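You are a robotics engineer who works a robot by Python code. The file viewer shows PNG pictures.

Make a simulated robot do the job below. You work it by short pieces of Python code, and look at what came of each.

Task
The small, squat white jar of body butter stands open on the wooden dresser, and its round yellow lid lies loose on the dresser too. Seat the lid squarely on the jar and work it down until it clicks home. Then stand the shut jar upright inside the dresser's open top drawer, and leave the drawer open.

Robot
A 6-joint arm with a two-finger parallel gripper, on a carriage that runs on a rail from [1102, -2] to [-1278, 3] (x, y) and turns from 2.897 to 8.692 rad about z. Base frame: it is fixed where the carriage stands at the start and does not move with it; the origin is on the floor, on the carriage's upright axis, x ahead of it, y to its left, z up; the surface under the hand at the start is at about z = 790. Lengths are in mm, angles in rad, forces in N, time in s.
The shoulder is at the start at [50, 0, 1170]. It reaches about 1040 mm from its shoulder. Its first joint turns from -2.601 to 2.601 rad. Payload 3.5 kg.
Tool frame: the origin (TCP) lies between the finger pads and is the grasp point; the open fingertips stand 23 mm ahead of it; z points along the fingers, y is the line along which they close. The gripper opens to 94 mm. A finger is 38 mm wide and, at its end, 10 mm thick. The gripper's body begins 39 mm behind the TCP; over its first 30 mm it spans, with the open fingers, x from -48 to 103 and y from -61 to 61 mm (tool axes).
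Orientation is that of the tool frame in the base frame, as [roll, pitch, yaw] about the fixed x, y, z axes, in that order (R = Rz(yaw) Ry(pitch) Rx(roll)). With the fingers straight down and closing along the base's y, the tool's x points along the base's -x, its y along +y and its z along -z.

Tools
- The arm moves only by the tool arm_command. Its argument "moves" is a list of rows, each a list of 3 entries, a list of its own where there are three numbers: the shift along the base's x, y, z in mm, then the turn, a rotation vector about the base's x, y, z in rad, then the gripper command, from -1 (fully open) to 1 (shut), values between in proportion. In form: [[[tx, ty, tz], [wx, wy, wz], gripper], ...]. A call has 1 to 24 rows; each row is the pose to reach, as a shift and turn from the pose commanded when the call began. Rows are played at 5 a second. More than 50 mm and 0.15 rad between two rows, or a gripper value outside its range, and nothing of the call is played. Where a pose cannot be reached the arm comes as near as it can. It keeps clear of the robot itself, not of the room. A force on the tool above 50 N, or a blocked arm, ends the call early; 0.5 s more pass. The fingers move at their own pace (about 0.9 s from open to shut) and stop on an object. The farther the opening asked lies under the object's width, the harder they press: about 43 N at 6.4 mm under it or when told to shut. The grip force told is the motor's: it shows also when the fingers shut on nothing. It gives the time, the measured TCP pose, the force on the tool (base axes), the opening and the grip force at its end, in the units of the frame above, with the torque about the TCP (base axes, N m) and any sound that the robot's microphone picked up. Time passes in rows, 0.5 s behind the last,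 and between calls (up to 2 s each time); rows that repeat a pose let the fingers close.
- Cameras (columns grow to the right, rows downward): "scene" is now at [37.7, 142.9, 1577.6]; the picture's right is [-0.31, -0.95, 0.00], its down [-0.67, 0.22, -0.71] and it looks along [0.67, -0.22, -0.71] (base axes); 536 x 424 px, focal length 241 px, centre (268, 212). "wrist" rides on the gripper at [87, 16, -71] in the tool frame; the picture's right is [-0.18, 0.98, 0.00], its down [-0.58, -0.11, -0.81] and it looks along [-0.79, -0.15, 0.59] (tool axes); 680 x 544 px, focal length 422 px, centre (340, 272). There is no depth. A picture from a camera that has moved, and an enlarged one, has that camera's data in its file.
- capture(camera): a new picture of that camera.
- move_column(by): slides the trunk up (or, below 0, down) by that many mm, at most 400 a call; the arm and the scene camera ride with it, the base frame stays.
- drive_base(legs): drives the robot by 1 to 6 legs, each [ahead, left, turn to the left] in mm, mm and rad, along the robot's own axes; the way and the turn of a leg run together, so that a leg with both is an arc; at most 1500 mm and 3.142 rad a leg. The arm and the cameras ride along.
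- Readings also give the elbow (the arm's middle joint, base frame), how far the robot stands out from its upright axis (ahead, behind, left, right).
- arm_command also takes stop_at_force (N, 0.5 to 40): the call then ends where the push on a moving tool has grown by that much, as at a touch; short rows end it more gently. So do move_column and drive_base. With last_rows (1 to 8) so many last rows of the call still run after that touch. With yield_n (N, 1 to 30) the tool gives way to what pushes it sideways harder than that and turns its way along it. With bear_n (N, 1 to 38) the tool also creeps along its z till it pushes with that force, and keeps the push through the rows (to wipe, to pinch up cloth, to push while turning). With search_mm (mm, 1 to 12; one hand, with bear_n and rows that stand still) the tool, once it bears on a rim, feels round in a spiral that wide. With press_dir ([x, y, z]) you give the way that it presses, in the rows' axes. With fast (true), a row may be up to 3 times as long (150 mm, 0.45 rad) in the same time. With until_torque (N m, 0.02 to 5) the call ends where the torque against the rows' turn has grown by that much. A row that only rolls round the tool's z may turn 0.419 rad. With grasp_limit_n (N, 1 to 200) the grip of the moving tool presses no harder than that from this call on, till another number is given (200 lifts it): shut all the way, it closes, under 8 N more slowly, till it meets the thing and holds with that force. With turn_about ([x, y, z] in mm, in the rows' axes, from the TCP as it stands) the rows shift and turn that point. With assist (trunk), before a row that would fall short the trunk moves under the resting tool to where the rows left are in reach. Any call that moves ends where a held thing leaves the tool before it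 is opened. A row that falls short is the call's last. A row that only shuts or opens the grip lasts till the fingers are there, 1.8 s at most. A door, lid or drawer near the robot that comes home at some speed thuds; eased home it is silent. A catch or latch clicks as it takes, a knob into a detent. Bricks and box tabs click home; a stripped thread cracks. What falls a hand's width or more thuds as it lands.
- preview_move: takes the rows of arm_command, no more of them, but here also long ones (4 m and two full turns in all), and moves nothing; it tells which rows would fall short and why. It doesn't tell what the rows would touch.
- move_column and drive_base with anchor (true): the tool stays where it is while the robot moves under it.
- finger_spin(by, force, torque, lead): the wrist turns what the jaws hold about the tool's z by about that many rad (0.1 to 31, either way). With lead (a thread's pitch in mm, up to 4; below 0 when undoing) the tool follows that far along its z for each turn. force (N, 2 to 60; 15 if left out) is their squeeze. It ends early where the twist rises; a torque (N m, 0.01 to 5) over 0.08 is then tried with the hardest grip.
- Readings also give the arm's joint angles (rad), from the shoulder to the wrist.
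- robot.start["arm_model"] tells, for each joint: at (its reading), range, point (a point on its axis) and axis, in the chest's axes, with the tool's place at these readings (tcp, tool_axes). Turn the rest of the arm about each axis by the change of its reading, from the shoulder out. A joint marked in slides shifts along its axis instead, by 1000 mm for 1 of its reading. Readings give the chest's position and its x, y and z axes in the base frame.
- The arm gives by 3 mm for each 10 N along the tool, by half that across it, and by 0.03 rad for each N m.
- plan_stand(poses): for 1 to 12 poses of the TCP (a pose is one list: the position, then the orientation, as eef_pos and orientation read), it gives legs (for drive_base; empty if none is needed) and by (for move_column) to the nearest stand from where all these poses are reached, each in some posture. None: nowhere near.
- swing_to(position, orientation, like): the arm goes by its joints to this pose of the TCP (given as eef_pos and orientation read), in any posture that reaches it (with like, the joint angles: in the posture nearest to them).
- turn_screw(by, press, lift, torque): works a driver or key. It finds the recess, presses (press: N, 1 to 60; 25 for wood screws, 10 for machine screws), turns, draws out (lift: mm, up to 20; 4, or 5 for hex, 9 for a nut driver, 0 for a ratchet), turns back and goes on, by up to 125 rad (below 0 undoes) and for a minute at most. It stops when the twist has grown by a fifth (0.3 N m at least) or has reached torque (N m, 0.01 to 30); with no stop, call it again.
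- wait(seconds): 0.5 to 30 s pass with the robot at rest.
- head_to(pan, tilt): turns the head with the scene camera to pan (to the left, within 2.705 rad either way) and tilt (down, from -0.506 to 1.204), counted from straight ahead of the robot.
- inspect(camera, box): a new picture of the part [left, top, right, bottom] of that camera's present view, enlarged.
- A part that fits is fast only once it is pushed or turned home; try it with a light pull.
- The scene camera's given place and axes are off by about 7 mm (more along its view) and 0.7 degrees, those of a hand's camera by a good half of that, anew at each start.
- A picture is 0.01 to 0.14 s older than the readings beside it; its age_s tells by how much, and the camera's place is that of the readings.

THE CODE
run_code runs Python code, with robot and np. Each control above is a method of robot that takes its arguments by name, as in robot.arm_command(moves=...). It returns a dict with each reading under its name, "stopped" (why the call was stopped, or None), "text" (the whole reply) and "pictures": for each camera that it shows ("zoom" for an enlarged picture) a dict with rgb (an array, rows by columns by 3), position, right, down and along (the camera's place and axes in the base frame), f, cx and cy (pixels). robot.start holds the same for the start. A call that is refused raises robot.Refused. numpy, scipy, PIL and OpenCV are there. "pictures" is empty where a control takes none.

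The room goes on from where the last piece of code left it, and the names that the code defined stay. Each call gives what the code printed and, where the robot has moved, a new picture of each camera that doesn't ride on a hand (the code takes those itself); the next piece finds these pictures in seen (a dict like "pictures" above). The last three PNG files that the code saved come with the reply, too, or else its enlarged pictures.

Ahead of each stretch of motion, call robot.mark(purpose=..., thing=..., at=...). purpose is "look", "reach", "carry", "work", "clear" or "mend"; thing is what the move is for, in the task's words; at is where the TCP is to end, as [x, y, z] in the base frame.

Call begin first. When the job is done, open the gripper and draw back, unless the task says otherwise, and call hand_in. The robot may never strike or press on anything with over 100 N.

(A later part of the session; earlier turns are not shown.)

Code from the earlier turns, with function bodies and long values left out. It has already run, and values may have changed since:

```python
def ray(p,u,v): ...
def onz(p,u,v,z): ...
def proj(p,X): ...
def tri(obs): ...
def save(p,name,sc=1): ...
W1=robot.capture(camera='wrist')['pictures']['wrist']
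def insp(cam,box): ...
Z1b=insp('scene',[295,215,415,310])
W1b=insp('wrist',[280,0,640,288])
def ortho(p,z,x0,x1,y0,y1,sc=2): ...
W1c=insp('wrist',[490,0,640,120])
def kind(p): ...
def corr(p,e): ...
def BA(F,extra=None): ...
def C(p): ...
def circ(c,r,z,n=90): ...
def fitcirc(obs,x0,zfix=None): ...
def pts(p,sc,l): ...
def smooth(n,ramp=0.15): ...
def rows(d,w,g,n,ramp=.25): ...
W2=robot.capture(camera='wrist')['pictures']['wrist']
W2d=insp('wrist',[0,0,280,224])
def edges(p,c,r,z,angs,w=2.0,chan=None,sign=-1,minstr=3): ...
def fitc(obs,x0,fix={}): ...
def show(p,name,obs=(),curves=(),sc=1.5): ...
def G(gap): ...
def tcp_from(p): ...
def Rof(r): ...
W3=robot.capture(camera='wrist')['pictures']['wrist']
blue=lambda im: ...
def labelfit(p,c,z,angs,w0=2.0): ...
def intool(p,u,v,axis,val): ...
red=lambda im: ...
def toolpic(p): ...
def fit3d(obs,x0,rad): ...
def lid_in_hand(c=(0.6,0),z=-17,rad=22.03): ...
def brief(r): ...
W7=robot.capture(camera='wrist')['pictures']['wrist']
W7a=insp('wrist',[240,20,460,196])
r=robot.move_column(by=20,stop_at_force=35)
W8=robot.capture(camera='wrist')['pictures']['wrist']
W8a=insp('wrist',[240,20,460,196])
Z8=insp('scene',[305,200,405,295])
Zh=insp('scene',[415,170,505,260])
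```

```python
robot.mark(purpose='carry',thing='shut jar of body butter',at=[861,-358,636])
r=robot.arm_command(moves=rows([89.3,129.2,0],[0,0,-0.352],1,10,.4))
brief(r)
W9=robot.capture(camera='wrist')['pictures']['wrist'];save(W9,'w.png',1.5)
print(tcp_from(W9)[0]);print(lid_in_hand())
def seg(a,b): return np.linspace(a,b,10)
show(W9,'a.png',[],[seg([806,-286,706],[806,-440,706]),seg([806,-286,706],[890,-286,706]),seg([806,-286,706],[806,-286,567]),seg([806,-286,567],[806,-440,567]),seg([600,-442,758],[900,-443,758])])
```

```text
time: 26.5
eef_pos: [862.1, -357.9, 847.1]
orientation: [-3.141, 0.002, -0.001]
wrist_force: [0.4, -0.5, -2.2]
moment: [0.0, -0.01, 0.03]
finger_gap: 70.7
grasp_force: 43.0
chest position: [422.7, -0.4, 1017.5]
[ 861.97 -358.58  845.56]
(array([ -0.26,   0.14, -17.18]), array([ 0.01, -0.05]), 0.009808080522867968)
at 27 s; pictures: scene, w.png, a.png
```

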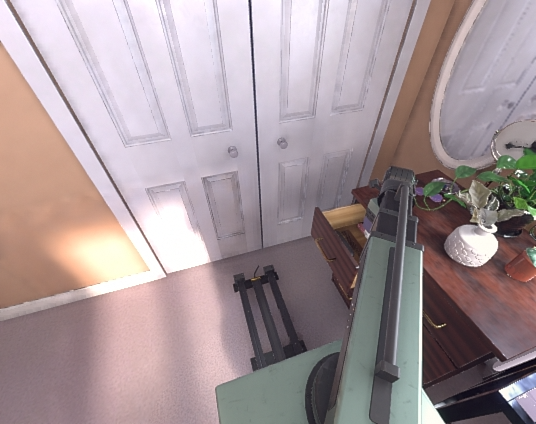

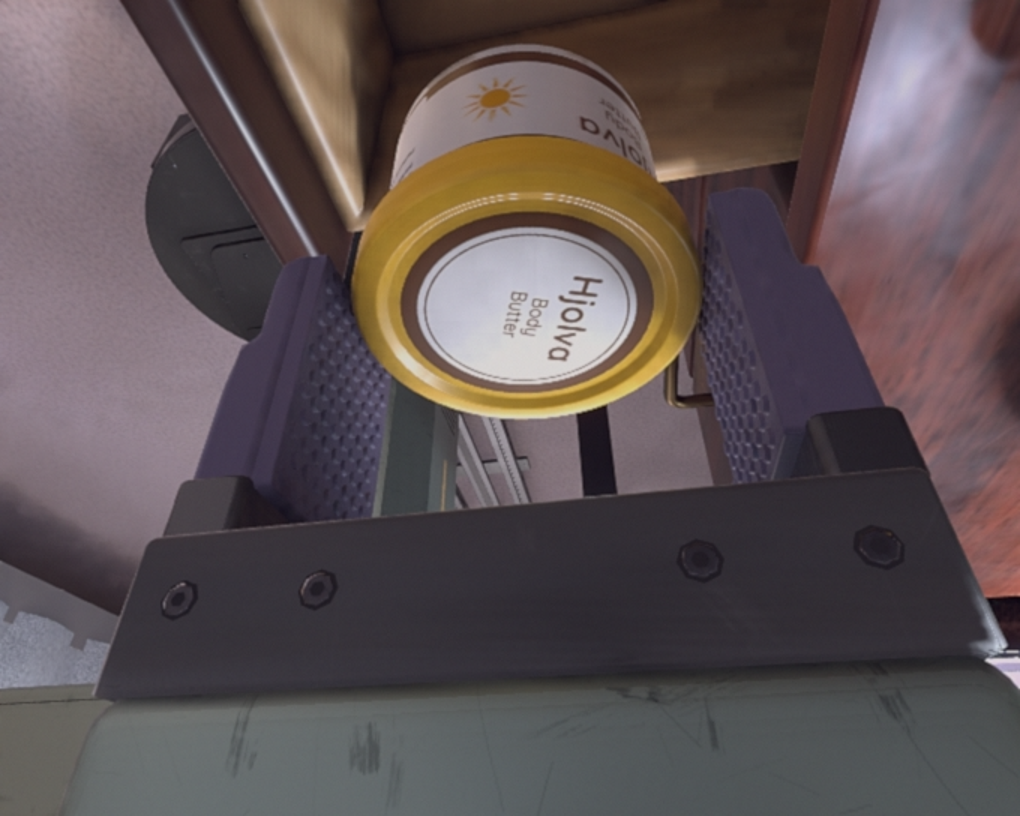

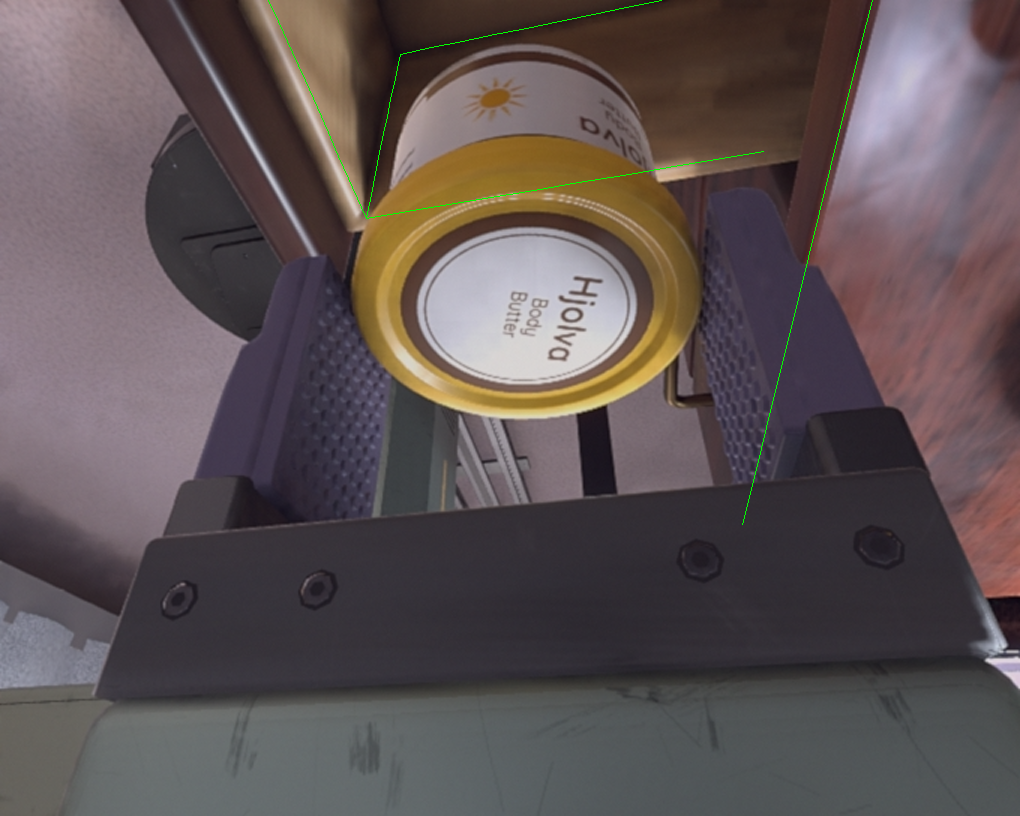

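```python
r=robot.move_column(by=-163)
brief(r)
if not r['stopped']:
    W10=robot.capture(camera='wrist')['pictures']['wrist'];save(W10,'a.png',1.5)
    r=robot.move_column(by=-52,stop_at_force=2.5)
    brief(r)
W11=robot.capture(camera='wrist')['pictures']['wrist'];save(W11,'w.png',1.5)
print(tcp_from(W11)[0]);print(lid_in_hand())
```

```text
time: 28.9
eef_pos: [862.5, -358.7, 683.8]
orientation: [-3.141, 0.002, -0.001]
wrist_force: [0.1, 0.0, -1.3]
moment: [0.02, 0.01, 0.0]
finger_gap: 70.7
grasp_force: 43.4
chest position: [421.4, 0.1, 855.7]
time: 32.2
eef_pos: [862.7, -359.1, 637.9]
orientation: [3.138, -0.001, -0.001]
wrist_force: [-0.4, -1.5, 27.9]
moment: [-0.06, -0.05, 0.01]
finger_gap: 70.7
grasp_force: 43.4
chest position: [419.9, -0.8, 809.9]
stopped: the force on the tool changed by as much as was asked; the commanded pose is now the measured one
[ 861.25 -358.22  638.21]
(array([ -0.3 ,   0.11, -16.75]), array([ 0.12, -0.22]), 0.009422434186431516)
at 32 s; pictures: scene, a.png, w.png
```

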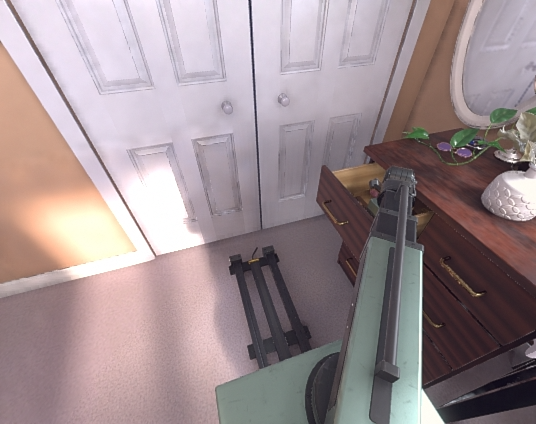

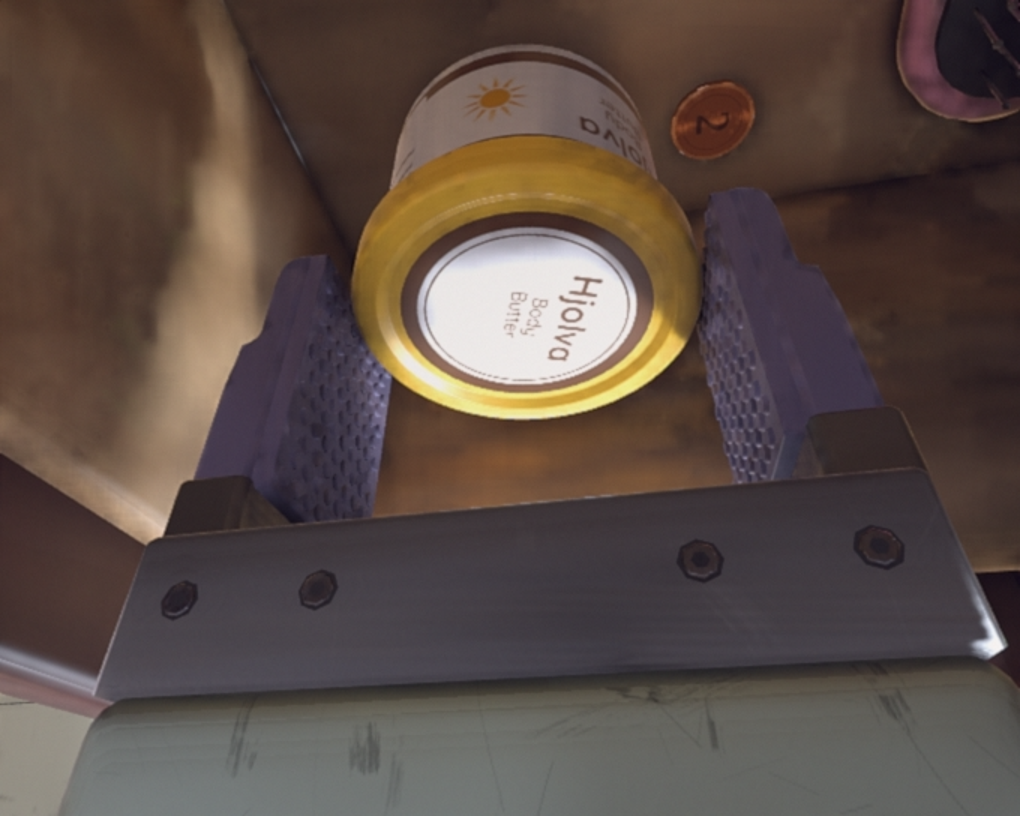

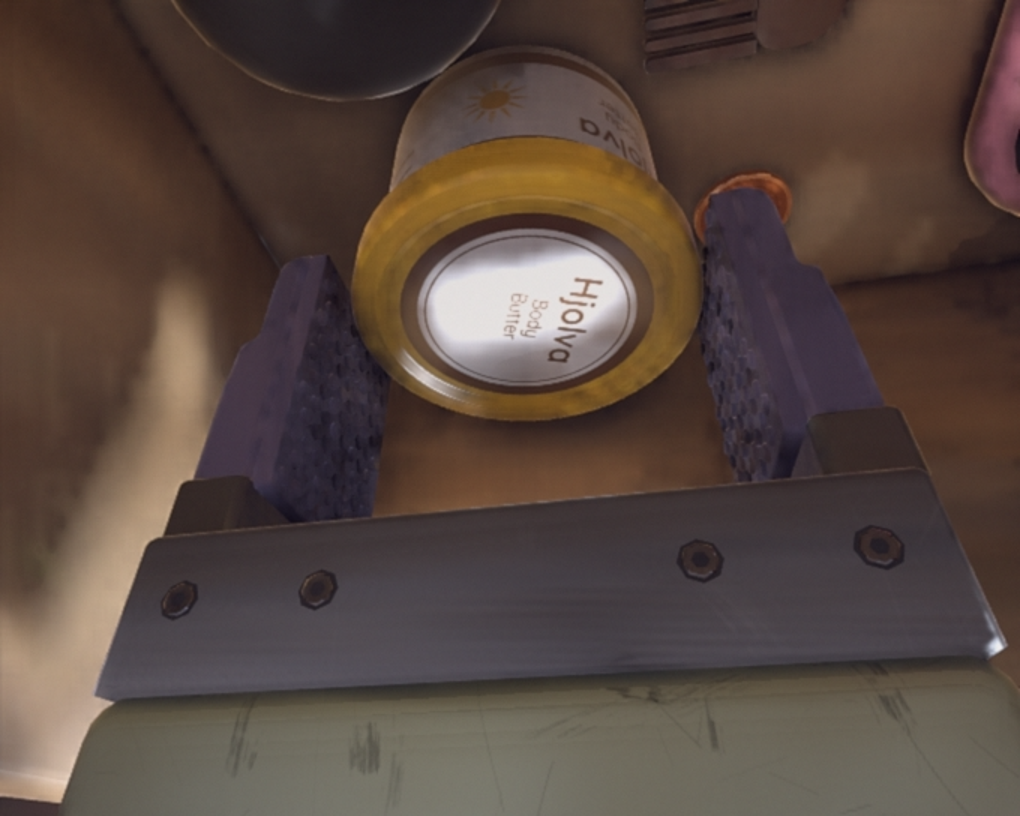

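```python
print('coin',tri([(C(W10),713/1.5,121/1.5),(C(W11),743/1.5,212/1.5)]))
robot.mark(purpose='clear',thing='shut jar of body butter',at=[862,-358,860])
r=robot.arm_command(moves=[[[0,0,0],[0,0,0],-1]])
brief(r)
W12=robot.capture(camera='wrist')['pictures']['wrist'];save(W12,'a.png',1.5)
print(tcp_from(W12)[0]);print(lid_in_hand())
```

```text
coin (array([ 838.6 , -413.87,  571.17]), [array([-0.8,  0.4]), array([ 0.9, -0.4])])
time: 34.2
eef_pos: [862.8, -359.1, 637.9]
orientation: [3.138, -0.001, -0.001]
wrist_force: [0.1, 0.6, -0.3]
mean force: [-0.12, -0.25, 2.0]
moment: [-0.02, 0.02, -0.04]
finger_gap: 93.9
grasp_force: 0.0
chest position: [420.7, -0.6, 810.3]
[ 861.37 -358.25  638.13]
(array([ -1.74,   0.26, -18.89]), array([-1.03,  0.24]), 0.0764657012930261)
at 34 s; pictures: scene, a.png
```

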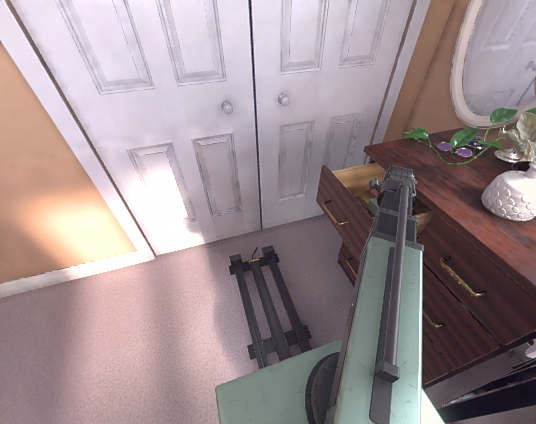

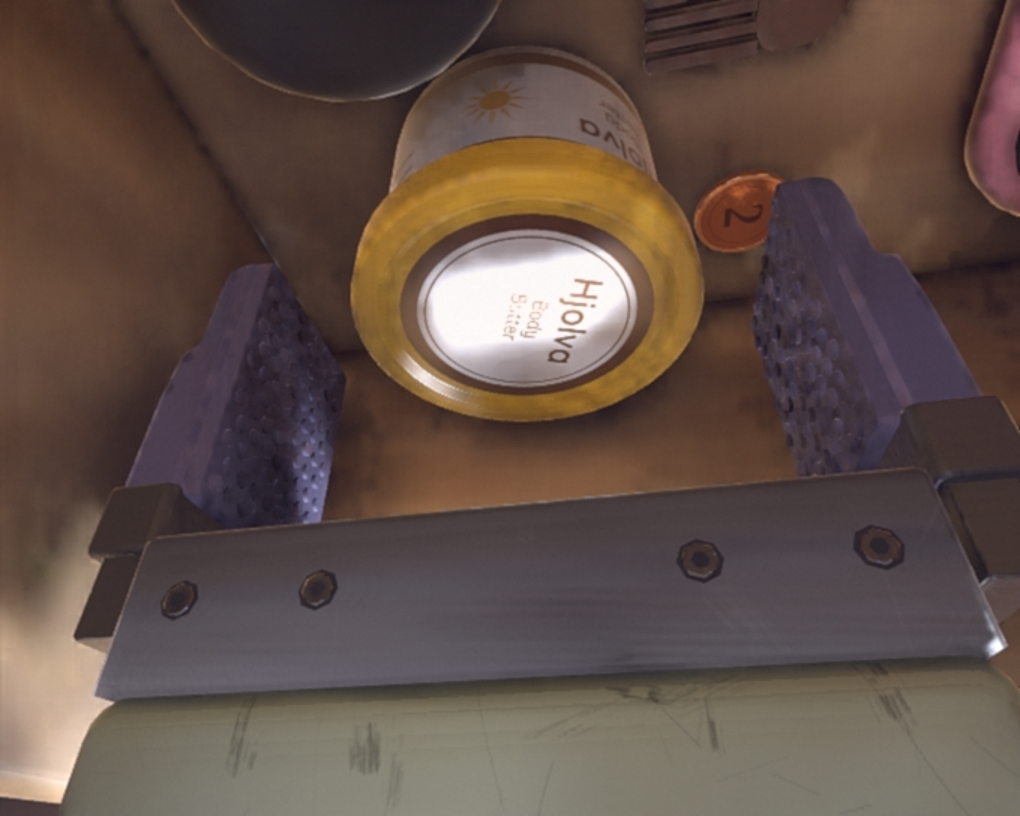

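```python
print(lid_in_hand(c=(-0.3,0.1),z=-16.6))
r=robot.move_column(by=230)
brief(r)
W13=robot.capture(camera='wrist')['pictures']['wrist']
show(W13,'a.png',[],[seg([806,-286,706],[806,-440,706]),seg([806,-286,706],[890,-286,706])])
Z13=insp('scene',[300,170,536,320]);save(Z13,'b.png',2)
```

```text
(array([ -0.31,   0.13, -16.56]), array([ 0.05, -0.18]), 0.01014916942519406)
time: 37.2
eef_pos: [863.1, -358.2, 869.4]
orientation: [3.14, -0.001, -0.001]
wrist_force: [-0.1, -0.6, -0.1]
moment: [0.03, 0.04, 0.04]
finger_gap: 93.9
grasp_force: 0.0
chest position: [422.3, -0.3, 1041.8]
at 37 s; pictures: scene, a.png, b.png
```

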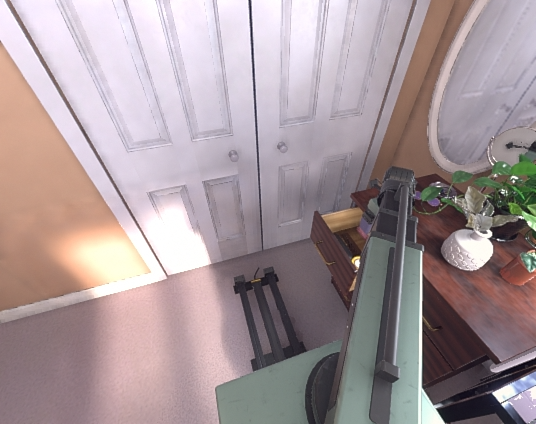

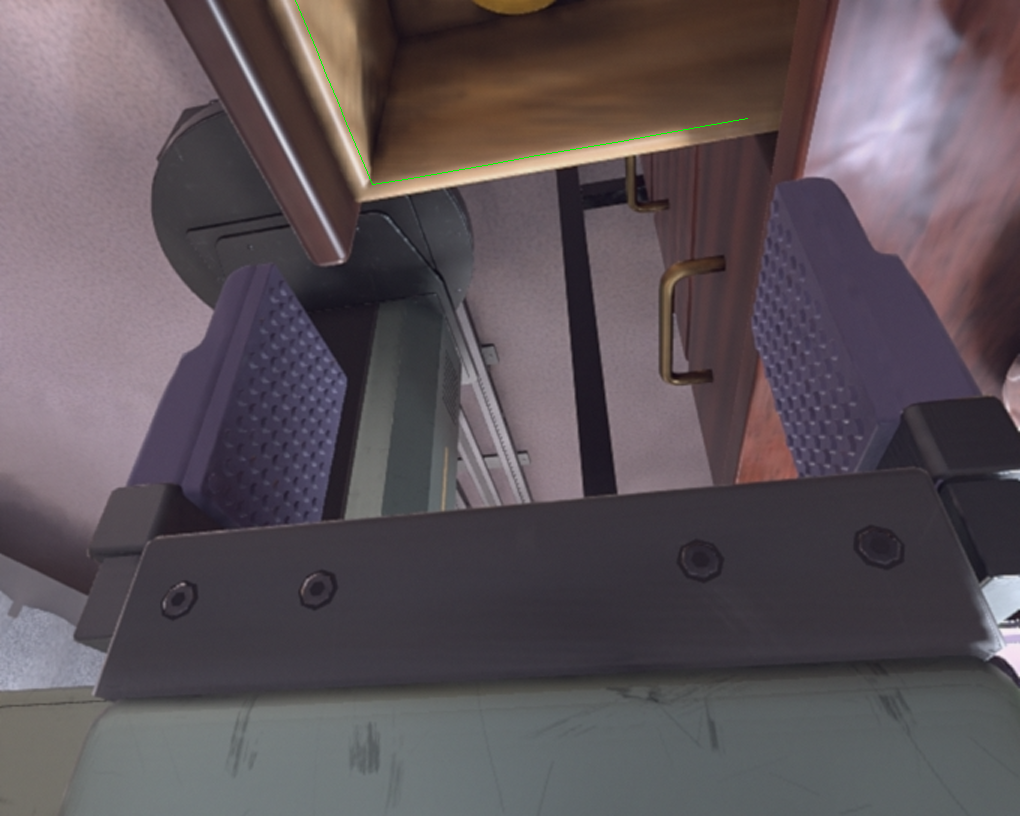

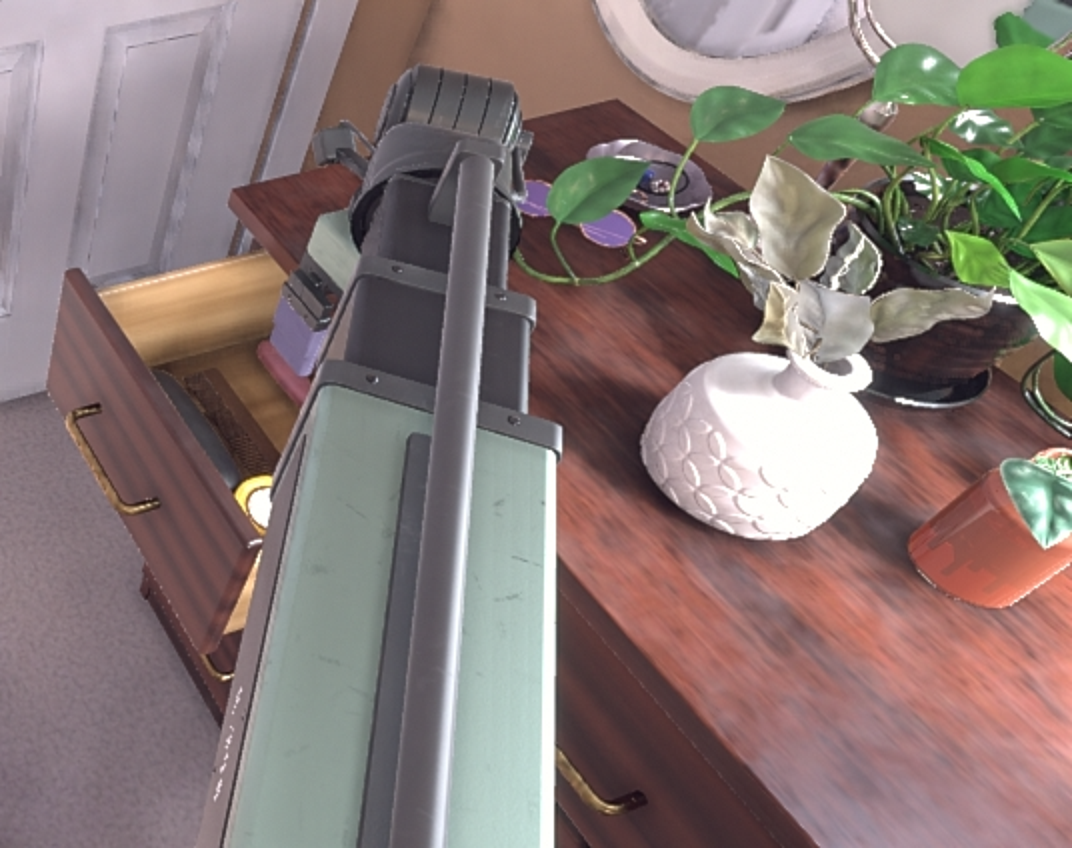

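Request:
hand_in()

```text
Handed in.
```

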